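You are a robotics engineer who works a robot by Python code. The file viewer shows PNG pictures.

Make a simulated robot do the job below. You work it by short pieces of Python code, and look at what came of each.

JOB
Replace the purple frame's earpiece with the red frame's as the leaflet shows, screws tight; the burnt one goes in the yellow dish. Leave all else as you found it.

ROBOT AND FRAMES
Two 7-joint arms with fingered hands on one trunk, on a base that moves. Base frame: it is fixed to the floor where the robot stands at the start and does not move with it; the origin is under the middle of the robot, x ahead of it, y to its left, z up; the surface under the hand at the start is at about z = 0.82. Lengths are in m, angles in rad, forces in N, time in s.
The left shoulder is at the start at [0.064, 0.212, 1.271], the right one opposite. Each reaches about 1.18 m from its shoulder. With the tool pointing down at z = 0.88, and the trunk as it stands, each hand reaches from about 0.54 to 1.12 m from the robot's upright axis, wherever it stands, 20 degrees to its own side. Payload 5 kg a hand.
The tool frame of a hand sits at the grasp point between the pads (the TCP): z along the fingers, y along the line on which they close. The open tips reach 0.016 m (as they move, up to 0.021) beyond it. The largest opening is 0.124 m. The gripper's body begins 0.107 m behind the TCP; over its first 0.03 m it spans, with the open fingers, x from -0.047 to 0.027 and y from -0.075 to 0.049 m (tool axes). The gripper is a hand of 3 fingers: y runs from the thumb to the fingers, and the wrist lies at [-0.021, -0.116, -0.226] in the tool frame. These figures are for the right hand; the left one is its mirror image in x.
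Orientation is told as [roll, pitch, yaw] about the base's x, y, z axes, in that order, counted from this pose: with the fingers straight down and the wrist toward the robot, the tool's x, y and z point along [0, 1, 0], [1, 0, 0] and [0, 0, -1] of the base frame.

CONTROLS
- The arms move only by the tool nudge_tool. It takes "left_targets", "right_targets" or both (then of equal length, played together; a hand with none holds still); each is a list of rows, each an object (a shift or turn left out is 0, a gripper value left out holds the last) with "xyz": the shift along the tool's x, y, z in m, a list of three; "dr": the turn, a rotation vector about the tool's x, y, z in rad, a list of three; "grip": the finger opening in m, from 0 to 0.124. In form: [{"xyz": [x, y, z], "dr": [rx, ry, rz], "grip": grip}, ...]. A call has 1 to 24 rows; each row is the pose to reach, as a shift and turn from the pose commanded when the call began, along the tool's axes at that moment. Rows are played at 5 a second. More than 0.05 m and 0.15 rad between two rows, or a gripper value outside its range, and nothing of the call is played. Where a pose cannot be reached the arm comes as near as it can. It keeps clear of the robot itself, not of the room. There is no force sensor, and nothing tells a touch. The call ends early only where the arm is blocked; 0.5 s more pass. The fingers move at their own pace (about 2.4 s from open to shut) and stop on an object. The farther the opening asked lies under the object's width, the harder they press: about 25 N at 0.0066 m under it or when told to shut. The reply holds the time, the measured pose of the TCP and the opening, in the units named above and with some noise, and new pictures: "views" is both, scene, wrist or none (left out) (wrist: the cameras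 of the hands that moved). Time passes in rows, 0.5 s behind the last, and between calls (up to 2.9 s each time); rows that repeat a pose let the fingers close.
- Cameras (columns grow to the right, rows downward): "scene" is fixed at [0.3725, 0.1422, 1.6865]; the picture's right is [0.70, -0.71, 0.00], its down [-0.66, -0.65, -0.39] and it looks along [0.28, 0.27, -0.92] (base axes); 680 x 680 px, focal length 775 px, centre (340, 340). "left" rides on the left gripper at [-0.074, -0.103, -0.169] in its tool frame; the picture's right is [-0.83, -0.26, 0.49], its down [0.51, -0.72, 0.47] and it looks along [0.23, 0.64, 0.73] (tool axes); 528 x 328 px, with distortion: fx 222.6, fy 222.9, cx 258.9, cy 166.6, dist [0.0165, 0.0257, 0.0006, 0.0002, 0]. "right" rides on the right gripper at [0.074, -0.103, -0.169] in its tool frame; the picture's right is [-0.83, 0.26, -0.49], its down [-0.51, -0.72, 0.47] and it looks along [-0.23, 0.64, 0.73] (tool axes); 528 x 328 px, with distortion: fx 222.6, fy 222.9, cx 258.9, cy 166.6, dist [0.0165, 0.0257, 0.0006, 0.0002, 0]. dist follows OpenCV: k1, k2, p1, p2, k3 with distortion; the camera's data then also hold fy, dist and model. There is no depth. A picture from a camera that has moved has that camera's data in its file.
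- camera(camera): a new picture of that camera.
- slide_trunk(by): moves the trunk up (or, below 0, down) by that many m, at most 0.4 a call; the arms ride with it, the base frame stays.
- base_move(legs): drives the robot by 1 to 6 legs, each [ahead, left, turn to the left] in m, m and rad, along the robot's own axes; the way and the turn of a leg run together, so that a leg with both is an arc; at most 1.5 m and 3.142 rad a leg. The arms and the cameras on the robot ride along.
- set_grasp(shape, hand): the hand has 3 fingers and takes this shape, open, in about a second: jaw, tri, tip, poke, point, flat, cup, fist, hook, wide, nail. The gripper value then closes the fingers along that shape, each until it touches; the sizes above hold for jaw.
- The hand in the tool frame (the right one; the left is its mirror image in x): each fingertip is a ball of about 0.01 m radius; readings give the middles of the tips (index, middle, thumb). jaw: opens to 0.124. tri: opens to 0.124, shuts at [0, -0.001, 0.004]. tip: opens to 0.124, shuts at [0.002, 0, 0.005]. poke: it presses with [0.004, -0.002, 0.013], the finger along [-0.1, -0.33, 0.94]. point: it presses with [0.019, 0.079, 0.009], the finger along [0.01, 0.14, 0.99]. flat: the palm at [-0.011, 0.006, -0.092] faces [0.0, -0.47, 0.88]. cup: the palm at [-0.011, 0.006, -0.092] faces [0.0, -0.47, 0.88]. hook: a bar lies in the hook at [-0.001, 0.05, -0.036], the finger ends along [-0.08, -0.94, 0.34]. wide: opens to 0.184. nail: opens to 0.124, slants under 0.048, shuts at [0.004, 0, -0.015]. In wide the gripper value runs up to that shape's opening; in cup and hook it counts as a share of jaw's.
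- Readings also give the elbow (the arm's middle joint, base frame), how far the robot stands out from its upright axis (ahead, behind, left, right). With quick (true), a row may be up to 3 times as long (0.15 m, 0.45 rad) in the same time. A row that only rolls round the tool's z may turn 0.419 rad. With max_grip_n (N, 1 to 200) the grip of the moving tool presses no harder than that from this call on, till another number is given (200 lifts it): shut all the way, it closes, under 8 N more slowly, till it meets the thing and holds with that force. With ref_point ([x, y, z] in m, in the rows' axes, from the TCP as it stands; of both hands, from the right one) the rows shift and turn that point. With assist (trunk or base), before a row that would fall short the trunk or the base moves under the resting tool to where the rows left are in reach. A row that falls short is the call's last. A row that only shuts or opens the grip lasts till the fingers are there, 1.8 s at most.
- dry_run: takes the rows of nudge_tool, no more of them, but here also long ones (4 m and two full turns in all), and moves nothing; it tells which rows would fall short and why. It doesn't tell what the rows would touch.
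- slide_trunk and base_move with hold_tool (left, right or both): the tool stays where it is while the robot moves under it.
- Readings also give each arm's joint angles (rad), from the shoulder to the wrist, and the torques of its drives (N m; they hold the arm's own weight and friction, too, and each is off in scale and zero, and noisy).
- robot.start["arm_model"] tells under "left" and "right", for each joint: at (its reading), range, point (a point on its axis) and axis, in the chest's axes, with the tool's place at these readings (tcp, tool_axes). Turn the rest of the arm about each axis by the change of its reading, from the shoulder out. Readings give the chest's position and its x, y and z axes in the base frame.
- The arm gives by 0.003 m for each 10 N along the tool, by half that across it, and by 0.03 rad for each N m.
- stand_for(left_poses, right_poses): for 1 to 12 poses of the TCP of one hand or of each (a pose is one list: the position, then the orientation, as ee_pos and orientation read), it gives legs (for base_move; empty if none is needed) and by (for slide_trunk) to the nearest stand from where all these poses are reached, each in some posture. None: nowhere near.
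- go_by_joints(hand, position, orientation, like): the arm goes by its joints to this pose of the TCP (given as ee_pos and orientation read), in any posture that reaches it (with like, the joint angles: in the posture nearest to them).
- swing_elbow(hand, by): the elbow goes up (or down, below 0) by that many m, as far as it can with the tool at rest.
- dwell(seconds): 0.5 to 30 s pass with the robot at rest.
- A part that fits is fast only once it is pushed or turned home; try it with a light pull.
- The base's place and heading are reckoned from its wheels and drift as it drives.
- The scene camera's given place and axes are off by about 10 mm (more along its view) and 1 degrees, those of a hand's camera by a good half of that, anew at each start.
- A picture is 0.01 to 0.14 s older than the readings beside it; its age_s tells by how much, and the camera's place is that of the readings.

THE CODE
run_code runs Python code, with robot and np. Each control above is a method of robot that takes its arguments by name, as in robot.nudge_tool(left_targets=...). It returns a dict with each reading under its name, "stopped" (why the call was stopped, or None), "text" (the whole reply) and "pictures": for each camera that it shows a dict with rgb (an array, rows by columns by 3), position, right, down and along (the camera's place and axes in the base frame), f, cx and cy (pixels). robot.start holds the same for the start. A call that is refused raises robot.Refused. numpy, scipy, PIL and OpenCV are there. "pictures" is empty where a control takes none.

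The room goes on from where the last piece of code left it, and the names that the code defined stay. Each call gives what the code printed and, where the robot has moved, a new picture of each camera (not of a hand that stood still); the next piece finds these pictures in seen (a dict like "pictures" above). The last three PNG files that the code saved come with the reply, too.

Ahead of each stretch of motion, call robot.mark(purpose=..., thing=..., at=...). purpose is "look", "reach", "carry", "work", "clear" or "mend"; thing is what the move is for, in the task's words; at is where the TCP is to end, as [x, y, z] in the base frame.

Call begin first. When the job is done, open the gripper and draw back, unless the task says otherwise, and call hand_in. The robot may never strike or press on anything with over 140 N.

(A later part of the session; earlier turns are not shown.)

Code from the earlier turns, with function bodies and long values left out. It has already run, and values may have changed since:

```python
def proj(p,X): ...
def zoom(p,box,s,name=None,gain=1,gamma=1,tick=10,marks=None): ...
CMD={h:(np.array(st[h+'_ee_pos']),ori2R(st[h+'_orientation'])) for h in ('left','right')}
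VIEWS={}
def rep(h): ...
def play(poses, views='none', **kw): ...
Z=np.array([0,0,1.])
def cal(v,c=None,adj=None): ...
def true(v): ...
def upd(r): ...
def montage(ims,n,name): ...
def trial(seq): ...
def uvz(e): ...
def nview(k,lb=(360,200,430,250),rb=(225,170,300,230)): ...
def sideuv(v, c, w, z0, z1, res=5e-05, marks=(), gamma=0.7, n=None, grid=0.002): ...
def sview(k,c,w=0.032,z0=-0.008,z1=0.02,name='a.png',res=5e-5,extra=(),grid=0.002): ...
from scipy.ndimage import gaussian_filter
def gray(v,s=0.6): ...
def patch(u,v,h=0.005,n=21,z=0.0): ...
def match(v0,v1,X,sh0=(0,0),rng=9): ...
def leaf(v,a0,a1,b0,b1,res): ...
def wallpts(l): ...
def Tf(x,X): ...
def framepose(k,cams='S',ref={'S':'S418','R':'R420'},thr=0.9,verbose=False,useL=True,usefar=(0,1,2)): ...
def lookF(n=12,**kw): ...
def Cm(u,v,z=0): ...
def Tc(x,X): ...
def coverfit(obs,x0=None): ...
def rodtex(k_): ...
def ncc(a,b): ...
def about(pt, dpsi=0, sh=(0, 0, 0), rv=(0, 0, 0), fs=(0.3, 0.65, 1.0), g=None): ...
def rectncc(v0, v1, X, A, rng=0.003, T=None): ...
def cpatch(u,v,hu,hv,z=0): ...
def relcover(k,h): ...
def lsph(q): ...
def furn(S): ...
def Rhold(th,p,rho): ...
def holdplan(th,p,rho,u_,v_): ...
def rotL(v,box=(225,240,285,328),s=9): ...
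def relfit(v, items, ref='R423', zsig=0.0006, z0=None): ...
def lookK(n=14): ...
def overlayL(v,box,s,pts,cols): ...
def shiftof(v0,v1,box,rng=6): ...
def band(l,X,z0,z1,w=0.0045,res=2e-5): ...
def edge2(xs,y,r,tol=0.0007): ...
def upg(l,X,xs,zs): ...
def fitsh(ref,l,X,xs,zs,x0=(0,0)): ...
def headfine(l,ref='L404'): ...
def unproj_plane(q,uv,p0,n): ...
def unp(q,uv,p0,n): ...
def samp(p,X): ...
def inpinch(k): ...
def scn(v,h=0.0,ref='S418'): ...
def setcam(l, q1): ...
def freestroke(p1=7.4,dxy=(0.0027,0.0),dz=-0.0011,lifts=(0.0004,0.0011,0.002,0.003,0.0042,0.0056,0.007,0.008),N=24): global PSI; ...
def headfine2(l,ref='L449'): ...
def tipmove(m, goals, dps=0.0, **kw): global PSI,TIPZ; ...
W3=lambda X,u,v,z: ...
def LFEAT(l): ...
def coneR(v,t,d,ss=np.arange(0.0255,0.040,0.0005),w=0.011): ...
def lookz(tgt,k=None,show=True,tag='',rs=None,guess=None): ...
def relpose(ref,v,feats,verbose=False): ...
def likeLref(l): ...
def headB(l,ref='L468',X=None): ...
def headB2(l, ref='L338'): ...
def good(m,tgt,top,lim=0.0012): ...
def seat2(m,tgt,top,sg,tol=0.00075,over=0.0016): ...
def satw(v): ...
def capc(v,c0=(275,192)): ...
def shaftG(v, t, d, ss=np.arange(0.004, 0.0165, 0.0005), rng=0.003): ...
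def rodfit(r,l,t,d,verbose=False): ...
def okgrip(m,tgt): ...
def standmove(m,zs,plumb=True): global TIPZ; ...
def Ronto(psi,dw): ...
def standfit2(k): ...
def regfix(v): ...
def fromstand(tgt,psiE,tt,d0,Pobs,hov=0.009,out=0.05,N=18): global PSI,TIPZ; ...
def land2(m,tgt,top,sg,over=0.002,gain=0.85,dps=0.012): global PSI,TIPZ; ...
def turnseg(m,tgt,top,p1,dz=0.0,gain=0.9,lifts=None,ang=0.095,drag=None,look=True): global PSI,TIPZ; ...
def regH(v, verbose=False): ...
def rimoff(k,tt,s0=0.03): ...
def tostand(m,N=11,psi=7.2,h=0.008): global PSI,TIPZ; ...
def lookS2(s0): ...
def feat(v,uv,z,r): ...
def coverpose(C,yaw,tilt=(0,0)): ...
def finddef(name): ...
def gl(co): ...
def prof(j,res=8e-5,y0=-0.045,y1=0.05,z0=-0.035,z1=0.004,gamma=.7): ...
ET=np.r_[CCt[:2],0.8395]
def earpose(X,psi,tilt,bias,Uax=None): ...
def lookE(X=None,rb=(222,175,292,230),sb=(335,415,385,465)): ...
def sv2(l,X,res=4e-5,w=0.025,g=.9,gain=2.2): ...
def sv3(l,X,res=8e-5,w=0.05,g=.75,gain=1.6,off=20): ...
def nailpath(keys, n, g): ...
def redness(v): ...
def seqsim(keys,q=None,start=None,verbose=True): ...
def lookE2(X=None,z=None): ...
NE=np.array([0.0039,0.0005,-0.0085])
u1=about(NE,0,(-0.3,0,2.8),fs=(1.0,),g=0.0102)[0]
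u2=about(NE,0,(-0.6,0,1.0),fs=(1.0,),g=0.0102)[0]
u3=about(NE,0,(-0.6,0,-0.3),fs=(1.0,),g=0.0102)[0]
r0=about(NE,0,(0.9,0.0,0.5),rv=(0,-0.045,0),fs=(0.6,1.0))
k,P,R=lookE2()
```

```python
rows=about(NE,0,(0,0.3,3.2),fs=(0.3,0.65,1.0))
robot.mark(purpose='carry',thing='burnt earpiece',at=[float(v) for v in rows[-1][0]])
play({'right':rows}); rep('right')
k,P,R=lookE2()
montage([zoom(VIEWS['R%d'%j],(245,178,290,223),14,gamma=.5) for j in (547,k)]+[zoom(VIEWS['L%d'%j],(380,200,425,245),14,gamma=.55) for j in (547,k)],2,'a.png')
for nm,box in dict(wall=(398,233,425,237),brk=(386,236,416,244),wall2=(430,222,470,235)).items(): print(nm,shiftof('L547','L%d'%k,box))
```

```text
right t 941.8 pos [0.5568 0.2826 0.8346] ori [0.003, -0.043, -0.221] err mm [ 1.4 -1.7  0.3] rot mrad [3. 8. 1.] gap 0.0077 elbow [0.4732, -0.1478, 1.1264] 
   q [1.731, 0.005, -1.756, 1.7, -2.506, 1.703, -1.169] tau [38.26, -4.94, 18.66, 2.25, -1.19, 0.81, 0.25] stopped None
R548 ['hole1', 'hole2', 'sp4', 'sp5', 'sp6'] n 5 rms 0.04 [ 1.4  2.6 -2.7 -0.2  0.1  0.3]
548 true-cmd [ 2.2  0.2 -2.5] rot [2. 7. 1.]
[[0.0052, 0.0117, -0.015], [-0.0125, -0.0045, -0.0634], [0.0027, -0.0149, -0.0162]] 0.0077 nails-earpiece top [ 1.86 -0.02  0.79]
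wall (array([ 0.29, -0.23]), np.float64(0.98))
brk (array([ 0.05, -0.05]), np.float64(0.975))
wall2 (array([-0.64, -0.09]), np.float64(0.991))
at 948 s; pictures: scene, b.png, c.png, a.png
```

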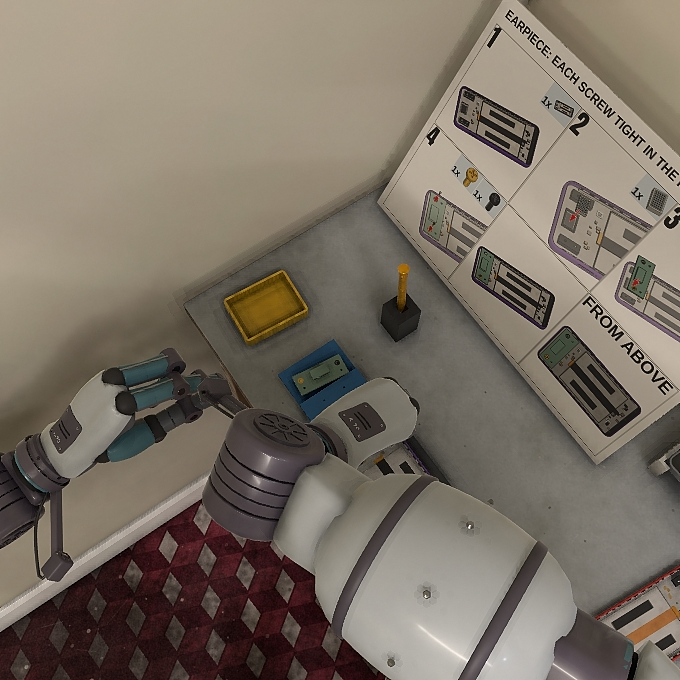

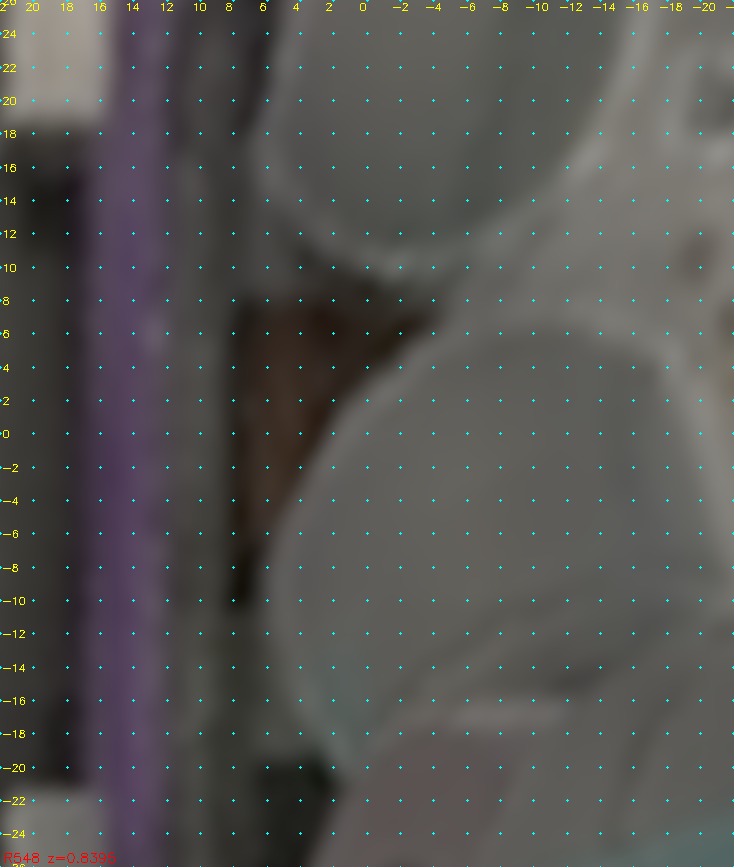

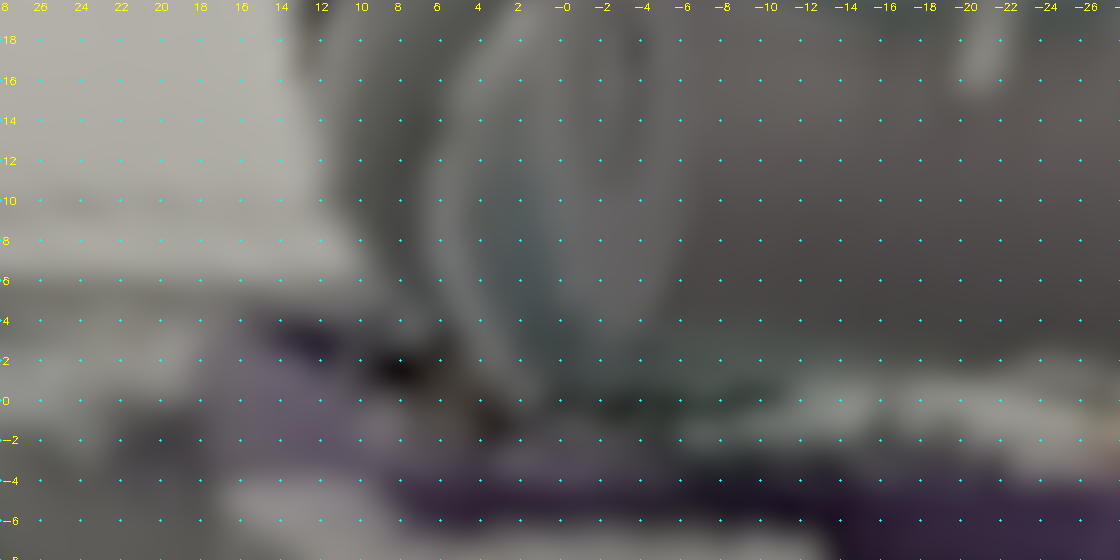

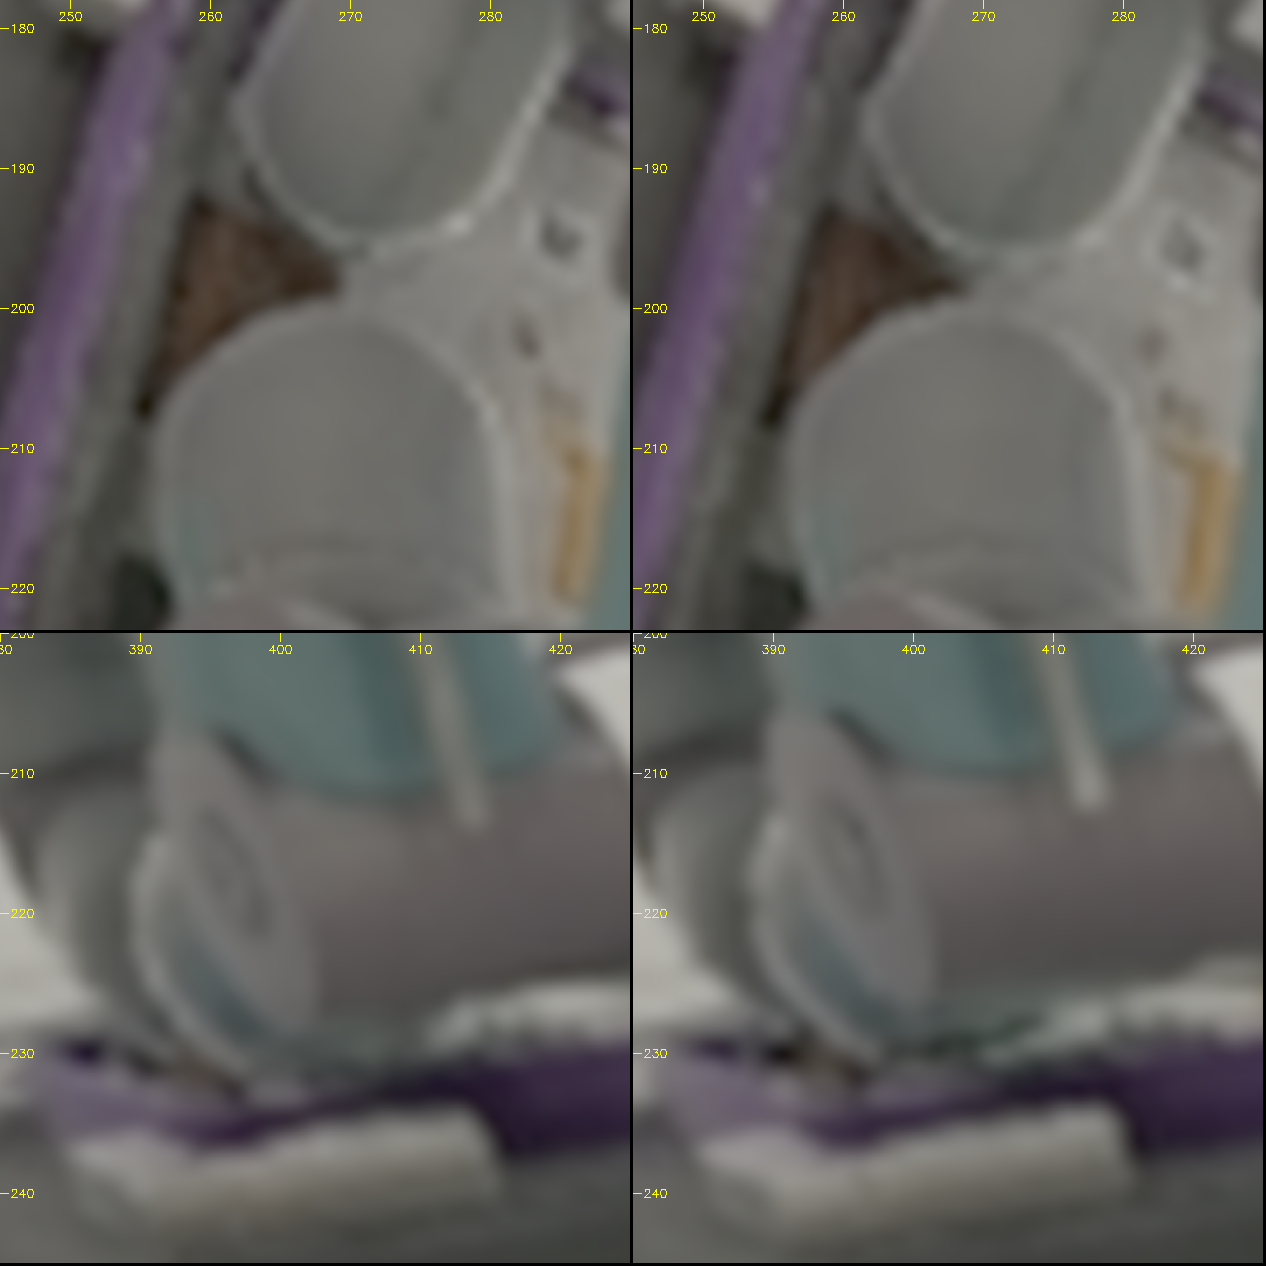

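```python
k,P,R=lookE2()
montage([zoom(VIEWS['R%d'%j],(245,178,290,223),14,gamma=.5) for j in (548,k)]+[zoom(VIEWS['L%d'%j],(380,200,425,245),14,gamma=.55) for j in (548,k)],2,'a.png')
for nm,box in dict(index=(262,178,284,197),thumb=(255,198,282,215),ear=(255,190,268,206),bracket=(232,215,244,242),wall=(246,185,256,210),conn=(282,205,290,222)).items(): print(nm,shiftof('R547','R548',box,rng=3),shiftof('R548','R%d'%k,box,rng=3))
```

```text
R549 ['hole1', 'hole2', 'sp4', 'sp5', 'sp6'] n 5 rms 0.04 [ 1.5  2.7 -2.9 -0.2 -0.   0.3]
549 true-cmd [ 2.3  0.3 -2.7] rot [2. 7. 1.]
[[0.0052, 0.0117, -0.015], [-0.0125, -0.0045, -0.0634], [0.0027, -0.0149, -0.0162]] 0.0077 nails-earpiece top [1.88 0.03 0.59]
index (array([-0.17,  0.99]), np.float64(0.979)) (array([ 0.02, -0.02]), np.float64(0.997))
thumb (array([ 0.03, -0.09]), np.float64(0.988)) (array([0.01, 0.02]), np.float64(0.998))
ear (array([-0.56,  0.33]), np.float64(0.976)) (array([0.01, 0.  ]), np.float64(0.997))
bracket (array([-0.25,  0.85]), np.float64(0.963)) (array([-0.03,  0.16]), np.float64(0.984))
wall (array([-0.37,  0.74]), np.float64(0.972)) (array([-0.02,  0.06]), np.float64(0.996))
conn (array([-0.25,  0.89]), np.float64(0.919)) (array([ 0.01, -0.02]), np.float64(0.99))
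at 957 s; pictures: b.png, c.png, a.png
```

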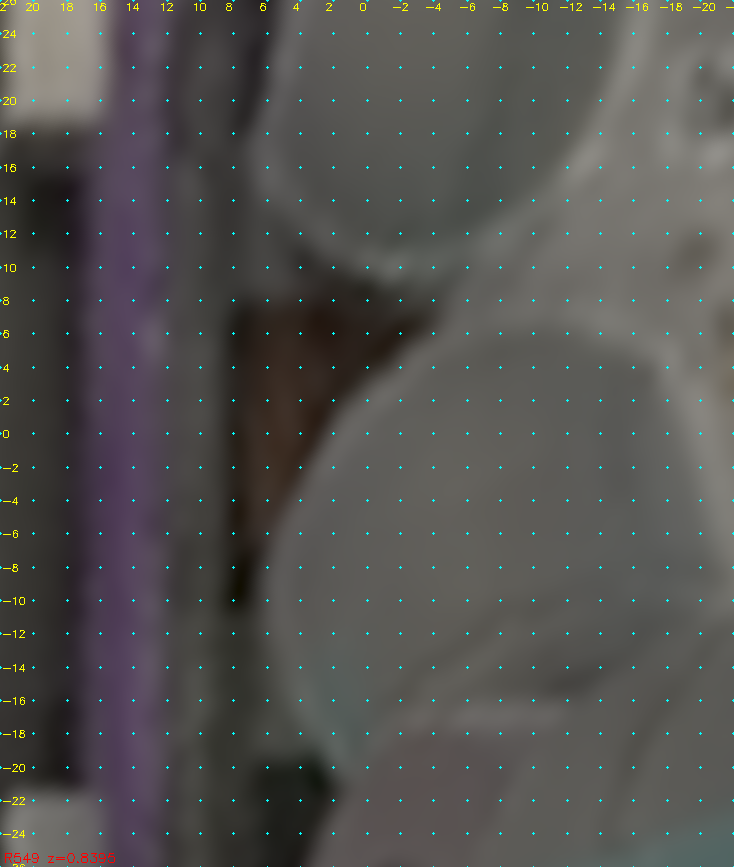

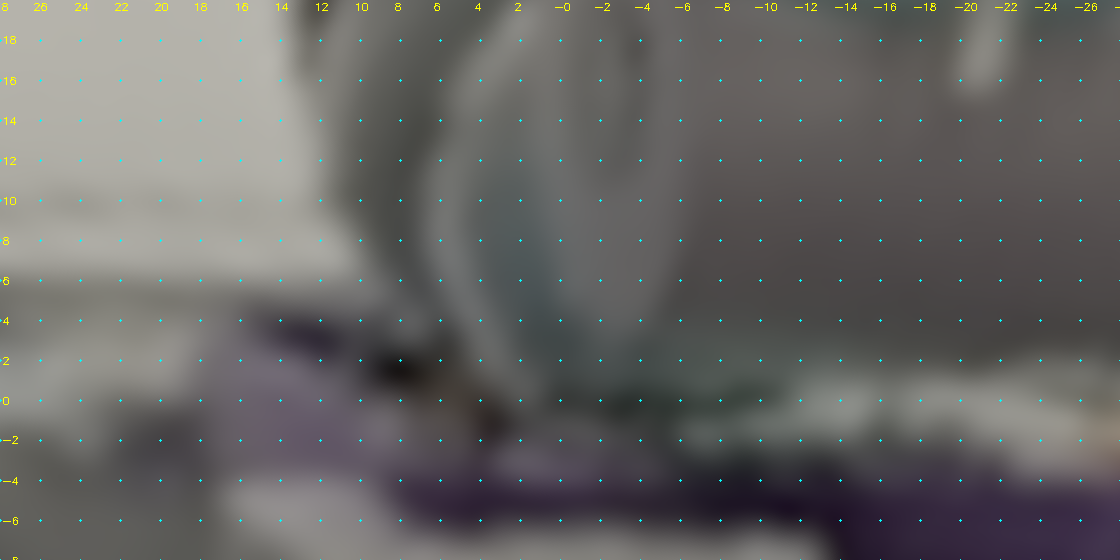

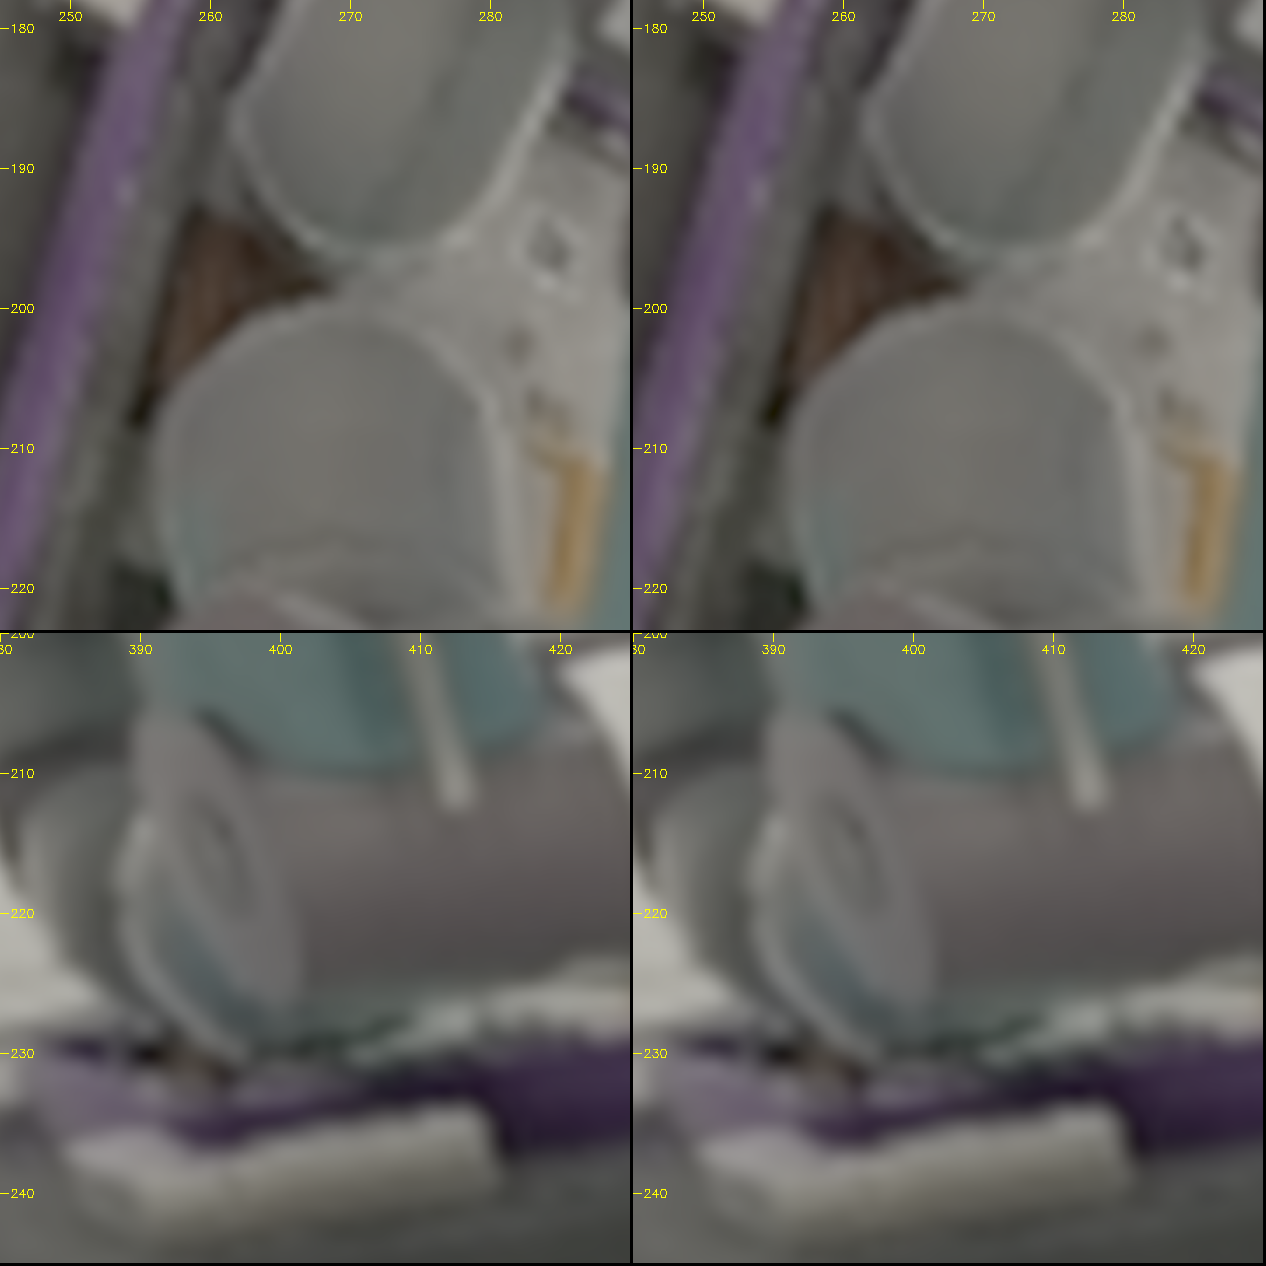

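```python
rows=about(NE,0,(-0.3,0,3.2),fs=(0.3,0.65,1.0))
play({'right':rows}); rep('right')
k,P,R=lookE2()
montage([zoom(VIEWS['R%d'%j],(245,178,290,223),14,gamma=.5) for j in (549,k)]+[zoom(VIEWS['L%d'%j],(380,200,425,245),14,gamma=.55) for j in (549,k)],2,'a.png')
for nm,box in dict(wall=(398,233,425,237),brk=(386,236,416,244),wall2=(430,222,470,235)).items(): print(nm,shiftof('L547','L%d'%k,box))
```

```text
right t 959.8 pos [0.5574 0.2822 0.8371] ori [0.003, -0.043, -0.221] err mm [ 2.3 -2.2 -0.4] rot mrad [3. 8. 1.] gap 0.0062 elbow [0.4722, -0.1459, 1.1293] 
   q [1.733, 0.005, -1.752, 1.703, -2.503, 1.707, -1.171] tau [38.42, -3.65, 17.53, 1.85, -1.27, 0.72, 0.22] stopped None
R550 ['hole1', 'hole2', 'sp4', 'sp5', 'sp6'] n 5 rms 0.08 [ 0.4  2.3 -2.4 -0.3 -0.1  0.8]
550 true-cmd [ 2.4  0.2 -2.8] rot [2. 7. 2.]
[[0.0052, 0.0117, -0.015], [-0.0125, -0.0045, -0.0634], [0.0032, -0.014, -0.017]] 0.0062 nails-earpiece top [ 1.74 -0.04  3.68]
wall (array([ 0.25, -0.22]), np.float64(0.974))
brk (array([ 0.06, -0.09]), np.float64(0.983))
wall2 (array([-0.7 , -0.16]), np.float64(0.991))
at 960 s; pictures: scene, b.png, c.png, a.png
```

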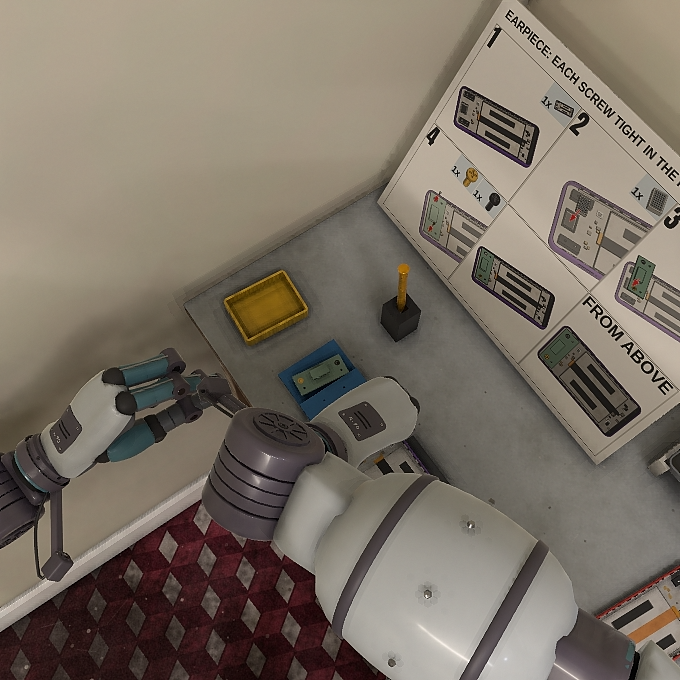

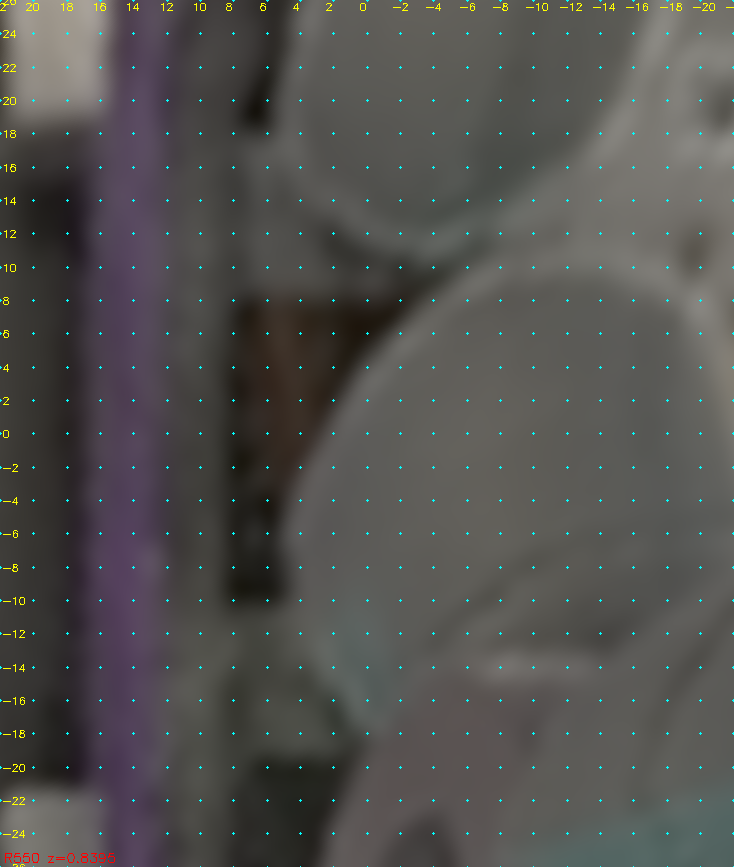

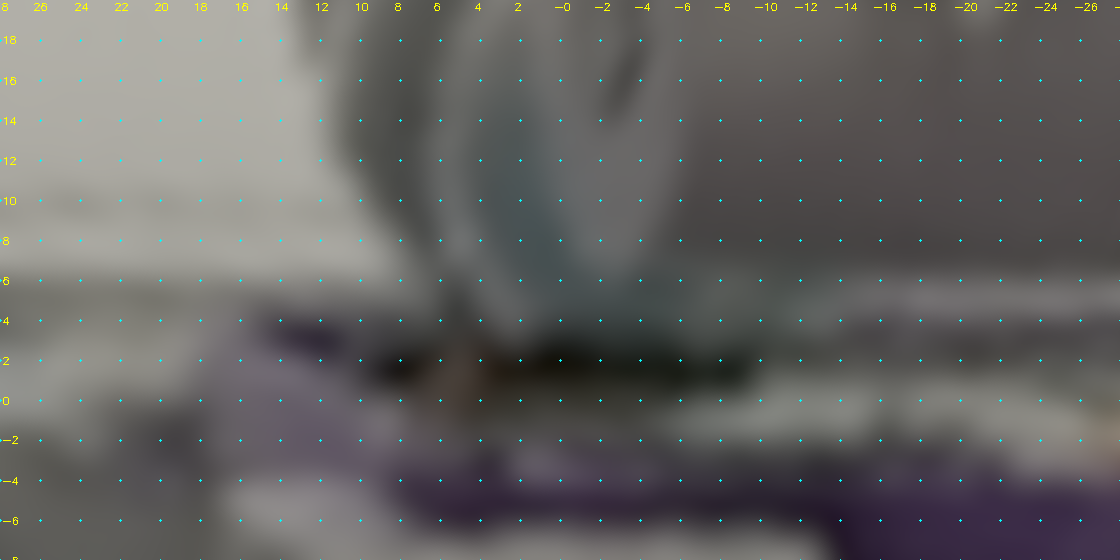

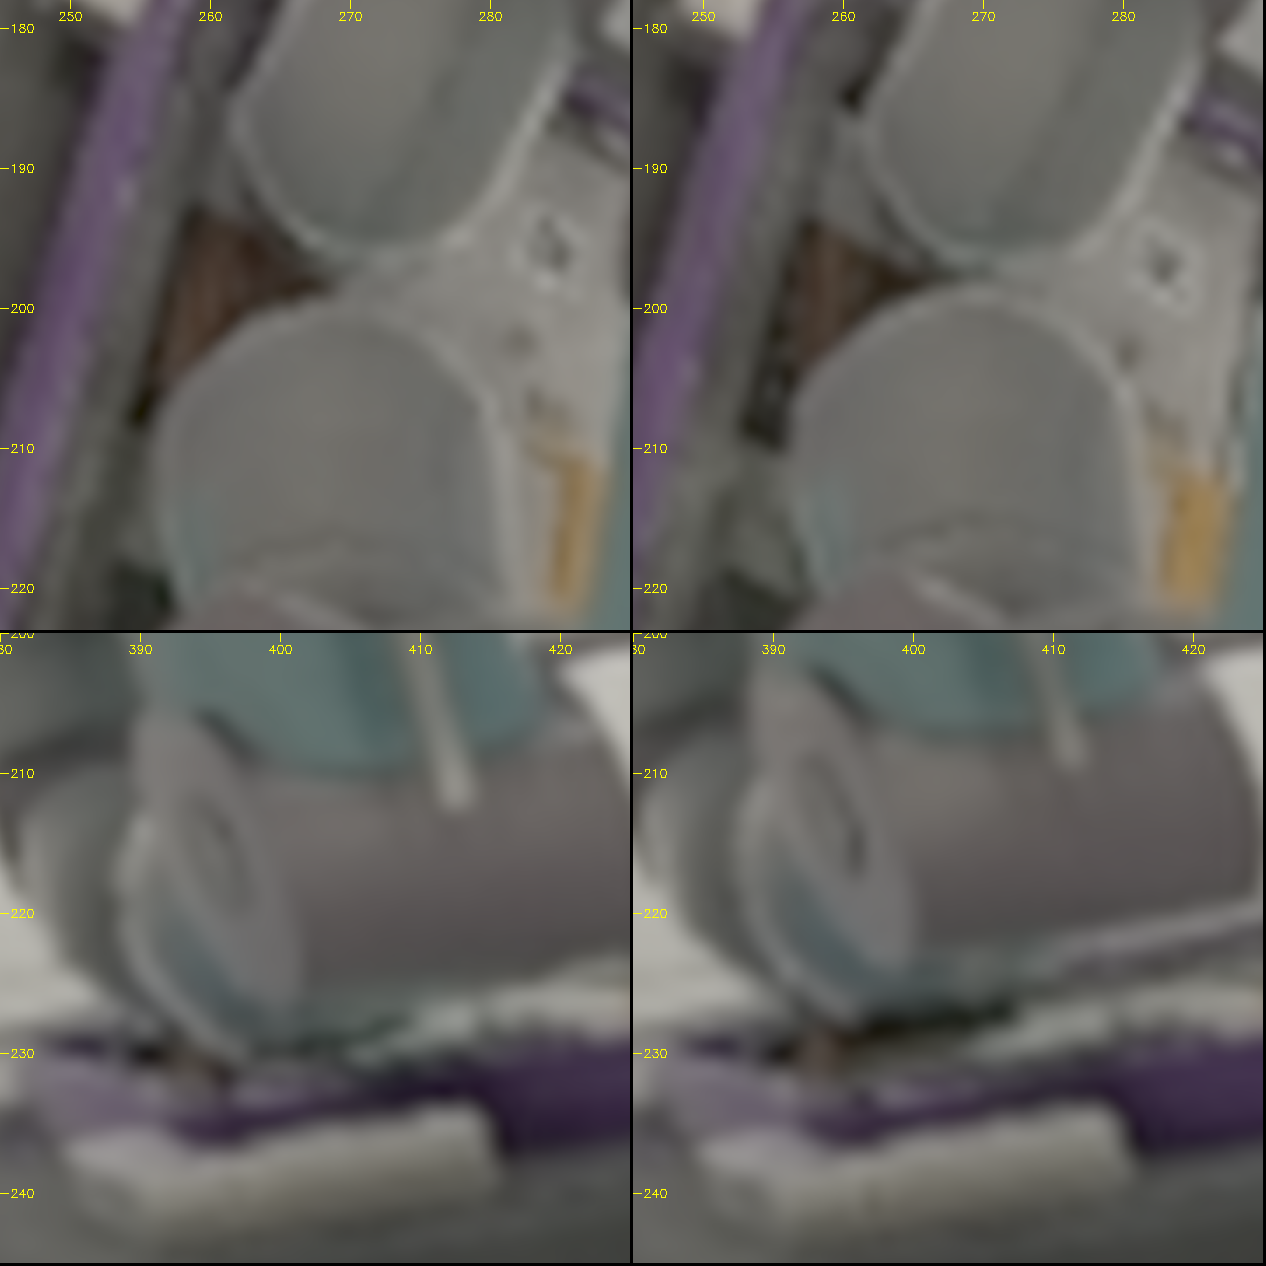

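```python
robot.mark(purpose='mend',thing='burnt earpiece',at=[float(v) for v in CMD['right'][0]+[0,0,-0.0057]])
a1,a2=about(NE,0,(-0.3,0,-3.4),fs=(0.5,1.0))
a3=about(NE,0,(-0.5,-0.2,-3.4),rv=(0,-0.025,0),fs=(1.0,),g=0.0095)[0]; a4=about(NE,0,(-0.7,-0.3,-4.2),rv=(0,-0.05,0),fs=(1.0,),g=0.0095)[0]; a5=about(NE,0,(-0.7,-0.3,-5.7),rv=(0,-0.05,0),fs=(1.0,),g=0.0095)[0]
play({'right':[a1,a2,(a2[0],a2[1],0.0095),a3,a4,a5]}); rep('right')
k,P,R=lookE2()
montage([zoom(VIEWS['R%d'%j],(245,178,290,223),14,gamma=.5) for j in (547,k)]+[zoom(VIEWS['L%d'%j],(380,200,425,245),14,gamma=.55) for j in (547,k)],2,'a.png')
```

```text
right t 961.8 pos [0.5559 0.2826 0.8327] ori [0.009, -0.095, -0.222] err mm [ 1.1 -1.5  0.9] rot mrad [7. 5. 0.] gap 0.0093 elbow [0.474, -0.1371, 1.1462] 
   q [1.777, -0.014, -1.824, 1.712, -2.505, 1.691, -1.098] tau [35.22, -2.3, 14.96, 2.63, -0.45, 0.38, 0.26] stopped None
R551 ['hole1', 'hole2', 'sp4', 'sp6'] n 4 rms 0.05 [ 0.7  2.7 -1.6 -0.3  0.   0.6]
551 true-cmd [ 1.7  0.6 -0.7] rot [7. 6. 2.]
[[0.0061, 0.0154, -0.0144], [-0.0133, -0.005, -0.0579], [0.0033, -0.0147, -0.0169]] 0.0093 nails-earpiece top [ 0.29 -0.09  0.14]
at 962 s; pictures: scene, right, b.png, c.png, a.png
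```

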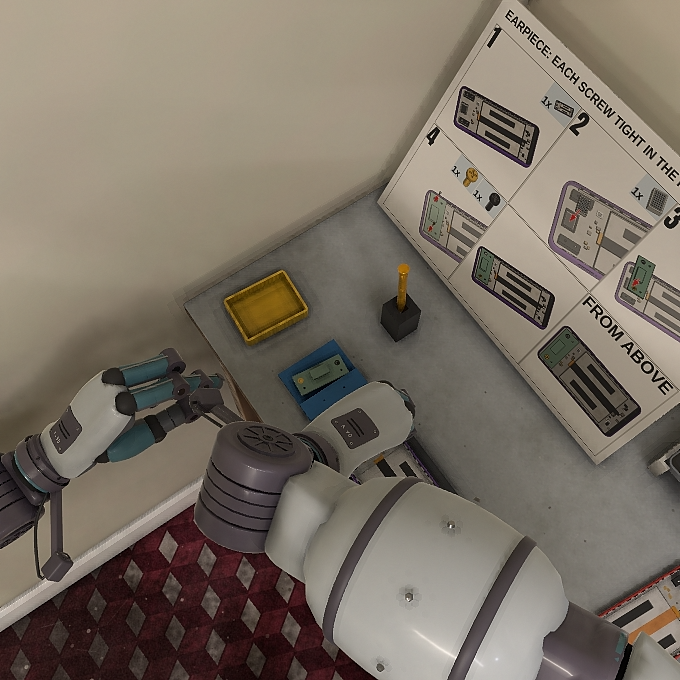

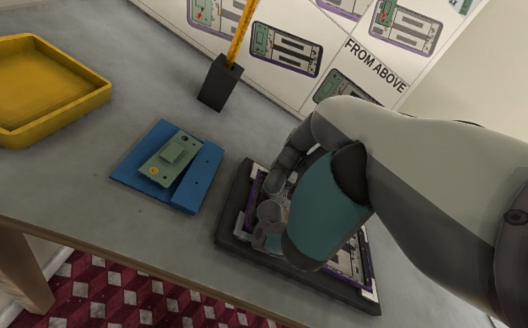

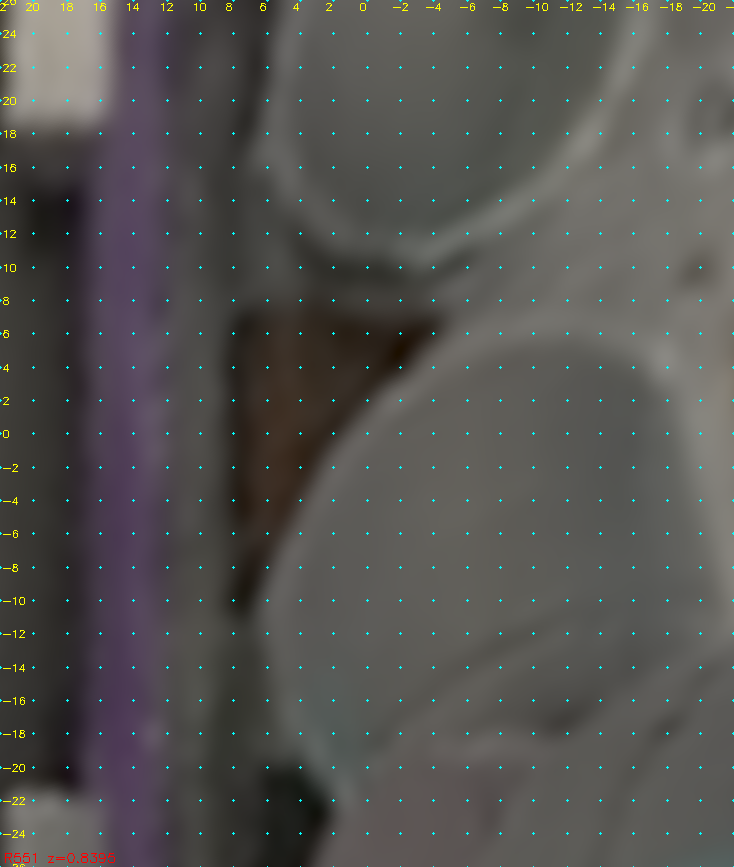

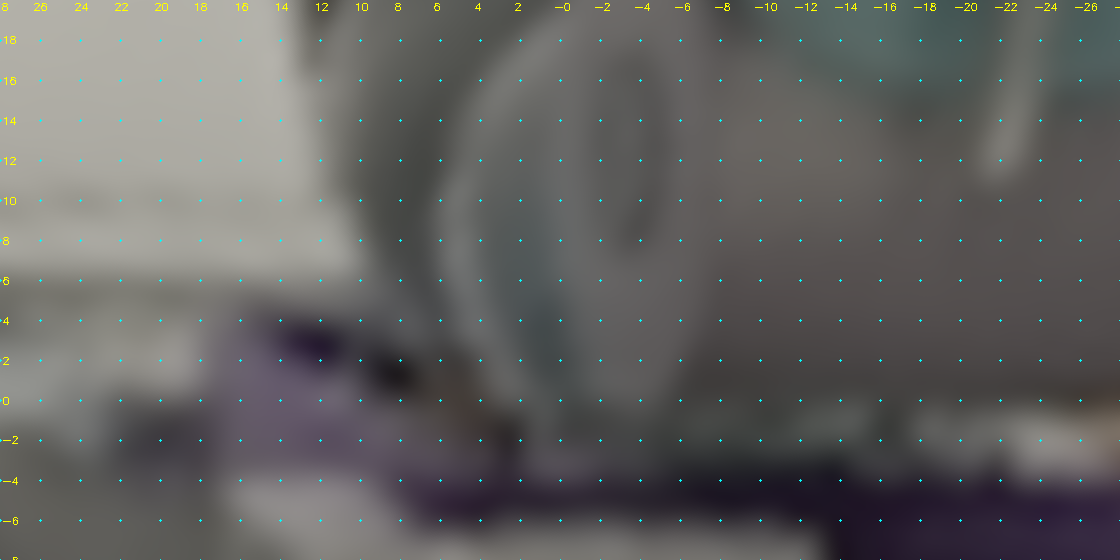

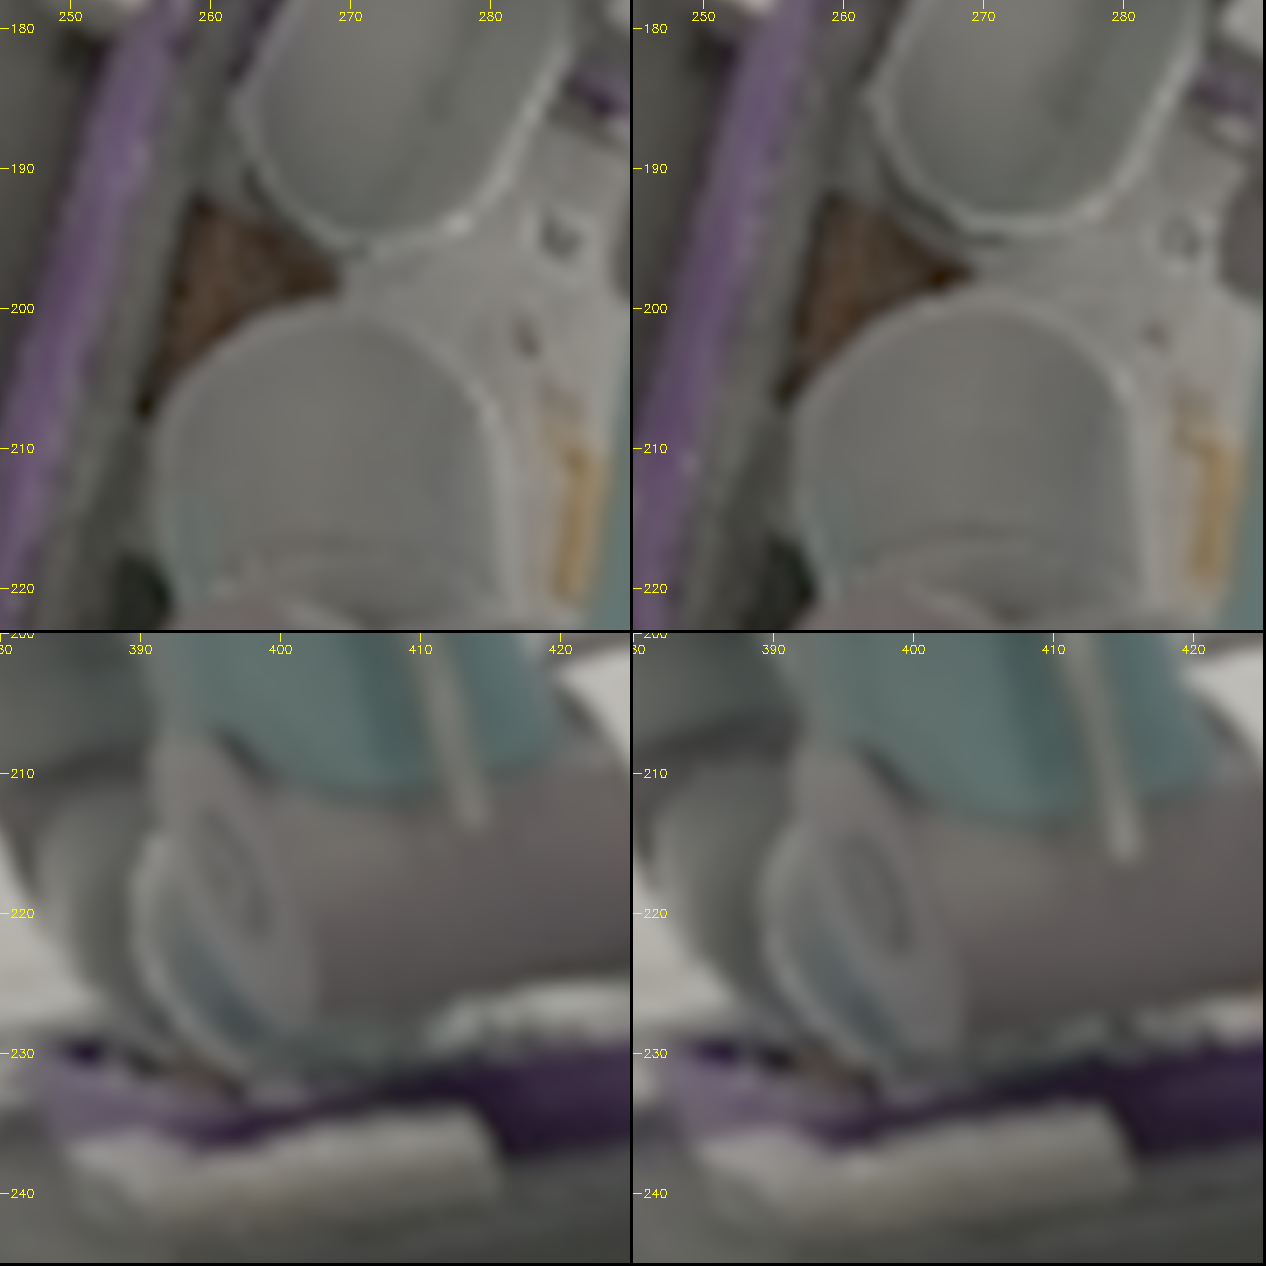

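```python
def ballfit(l,X0,r,a0,a1,sign=1):
    # fit the outline of a ball (radius r) near X0, on the arc a0..a1 (rad, 0 = to the left, + = down); returns the shift in V and z
    q=cal(l); G=gray(l,0.5); d_=X0-q['position']; d_/=np.linalg.norm(d_); e1=np.cross(Z,d_); e1/=np.linalg.norm(e1); e2=np.cross(d_,e1); A=np.linspace(a0,a1,25); ts=np.linspace(-0.003,0.003,61); out=[]
    for a in A:
        n=np.cos(a)*e1-np.sin(a)*e2; g=samp(G,proj(q,X0+np.outer(r+ts,n))); dg=sign*np.gradient(gaussian_filter(g,3)); i=dg[5:-5].argmax()+5; out.append((a,ts[i],dg[i]))
    return np.array(out)
for j in (541,542,543,545,547,548,550,551):
    l='L%d'%j; ref=shiftof('L547',l,(386,236,416,244))[0]; ref2=shiftof('L547',l,(300,215,335,262))[0]
    print(j,'ref',ref,ref2,'index',shiftof('L547',l,(379,207,388,224),rng=8),'thumb rim',shiftof('L547',l,(386,212,393,230),rng=8),'true',uvz(true('R%d'%j)[0]+true('R%d'%j)[1]@NE-ET),'meas z',round(VIEWS['R%d'%j]['tcp'][0][2],4))
```

```text
541 ref [ 0.57 -0.26] [ 0.23 -0.2 ] index (array([-4.23, -6.31]), np.float64(0.995)) thumb rim (array([ -4.37, -10.31]), np.float64(0.405)) true [2.14 1.84 8.31] meas z 0.8416
542 ref [ 0.14 -0.03] [-0.02 -0.13] index (array([-0.71, -0.54]), np.float64(0.998)) thumb rim (array([-0.78, -0.57]), np.float64(0.811)) true [ 1.93 -0.2   0.55] meas z 0.8338
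543 ref [-0.42 -0.05] [-0.15 -0.02] index (array([-1.21, -0.23]), np.float64(0.997)) thumb rim (array([-1.07, -0.1 ]), np.float64(0.926)) true [ 1.83 -0.08 -0.2 ] meas z 0.8334
545 ref [-0.06  0.17] [-0.01  0.1 ] index (array([-0.46,  0.61]), np.float64(0.997)) thumb rim (array([-0.36,  0.31]), np.float64(0.952)) true [ 0.22  0.19 -0.81] meas z 0.8332
547 ref [-0.    0.02] [0. 0.] index (array([ 0.01, -0.01]), np.float64(0.999)) thumb rim (array([ 0.02, -0.01]), np.float64(0.996)) true [ 1.59 -0.65 -0.9 ] meas z 0.8325
548 ref [ 0.05 -0.05] [ 0.01 -0.11] index (array([-1.2 , -1.59]), np.float64(0.997)) thumb rim (array([-0.74, -0.62]), np.float64(0.861)) true [ 1.86 -0.02  0.79] meas z 0.8345
550 ref [ 0.06 -0.09] [ 0.02 -0.16] index (array([-1.98, -3.75]), np.float64(0.996)) thumb rim (array([ 6.7, -1. ]), np.float64(0.444)) true [ 1.74 -0.04  3.68] meas z 0.837
551 ref [-0.12 -0.08] [-0.01 -0.12] index (array([-1.18, -1.63]), np.float64(0.995)) thumb rim (array([-0.03, -0.12]), np.float64(0.956)) true [ 0.29 -0.09  0.14] meas z 0.8327
at 962 s; pictures: none, as the robot has not moved
```

```python
r0=about(NE,0,(-0.4,0.0,0.0),rv=(0,0.022,0),fs=(1.0,))
play({'right':r0+r0+[(r0[-1][0],r0[-1][1],0.0)]*4},max_grip_n=2.5); rep('right')
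k,P,R=lookE2()
def cmpE(j,k,box=(245,178,290,223)):
    montage([zoom(VIEWS['R%d'%i],box,14,gamma=.5) for i in (j,k)]+[zoom(VIEWS['L%d'%i],(380,200,425,245),14,gamma=.55) for i in (j,k)],2,'a.png')
    l='L%d'%k; ref=shiftof('L547',l,(300,215,335,262))[0]; s=shiftof('L547',l,(379,207,388,224),rng=8)[0]-ref; print('index up vs 547: %.2f mm'%(1.2*(-0.27*s[0]-0.96*s[1])))
    print('R px vs 547:',*['%s %s'%(nm,shiftof('R547','R%d'%k,box_,rng=4)[0]) for nm,box_ in dict(index=(264,180,280,196),thumb=(255,198,282,215),bracket=(232,215,244,242),conn=(282,205,290,222)).items()])
cmpE(547,k)
```

```text
right t 963.8 pos [0.5561 0.2822 0.8324] ori [0.003, -0.076, -0.221] err mm [ 1.9 -2.   0.6] rot mrad [1. 3. 1.] gap 0.0034 elbow [0.474, -0.1371, 1.1462] 
   q [1.777, -0.012, -1.817, 1.705, -2.489, 1.688, -1.112] tau [35.93, -3.8, 16.65, 2.51, -0.06, 0.38, 0.19] stopped None
R552 ['hole1', 'hole2', 'sp4', 'sp6'] n 4 rms 0.04 [ 0.7  2.8 -2.4 -0.2  0.   0.5]
552 true-cmd [ 2.6  0.2 -1.6] rot [-0.  2.  1.]
[[0.0064, 0.0132, -0.0153], [-0.0134, -0.0047, -0.0624], [0.0031, -0.01, -0.0171]] 0.0034 nails-earpiece top [ 0.8  -0.23 -0.83]
index up vs 547: 1.12 mm
R px vs 547: index [-0.35  0.68] thumb [ 1.88 -5.14] bracket [ 1.27 -1.33] conn [ 0.67 -3.71]
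at 964 s; pictures: scene, right, b.png, c.png, a.png
```

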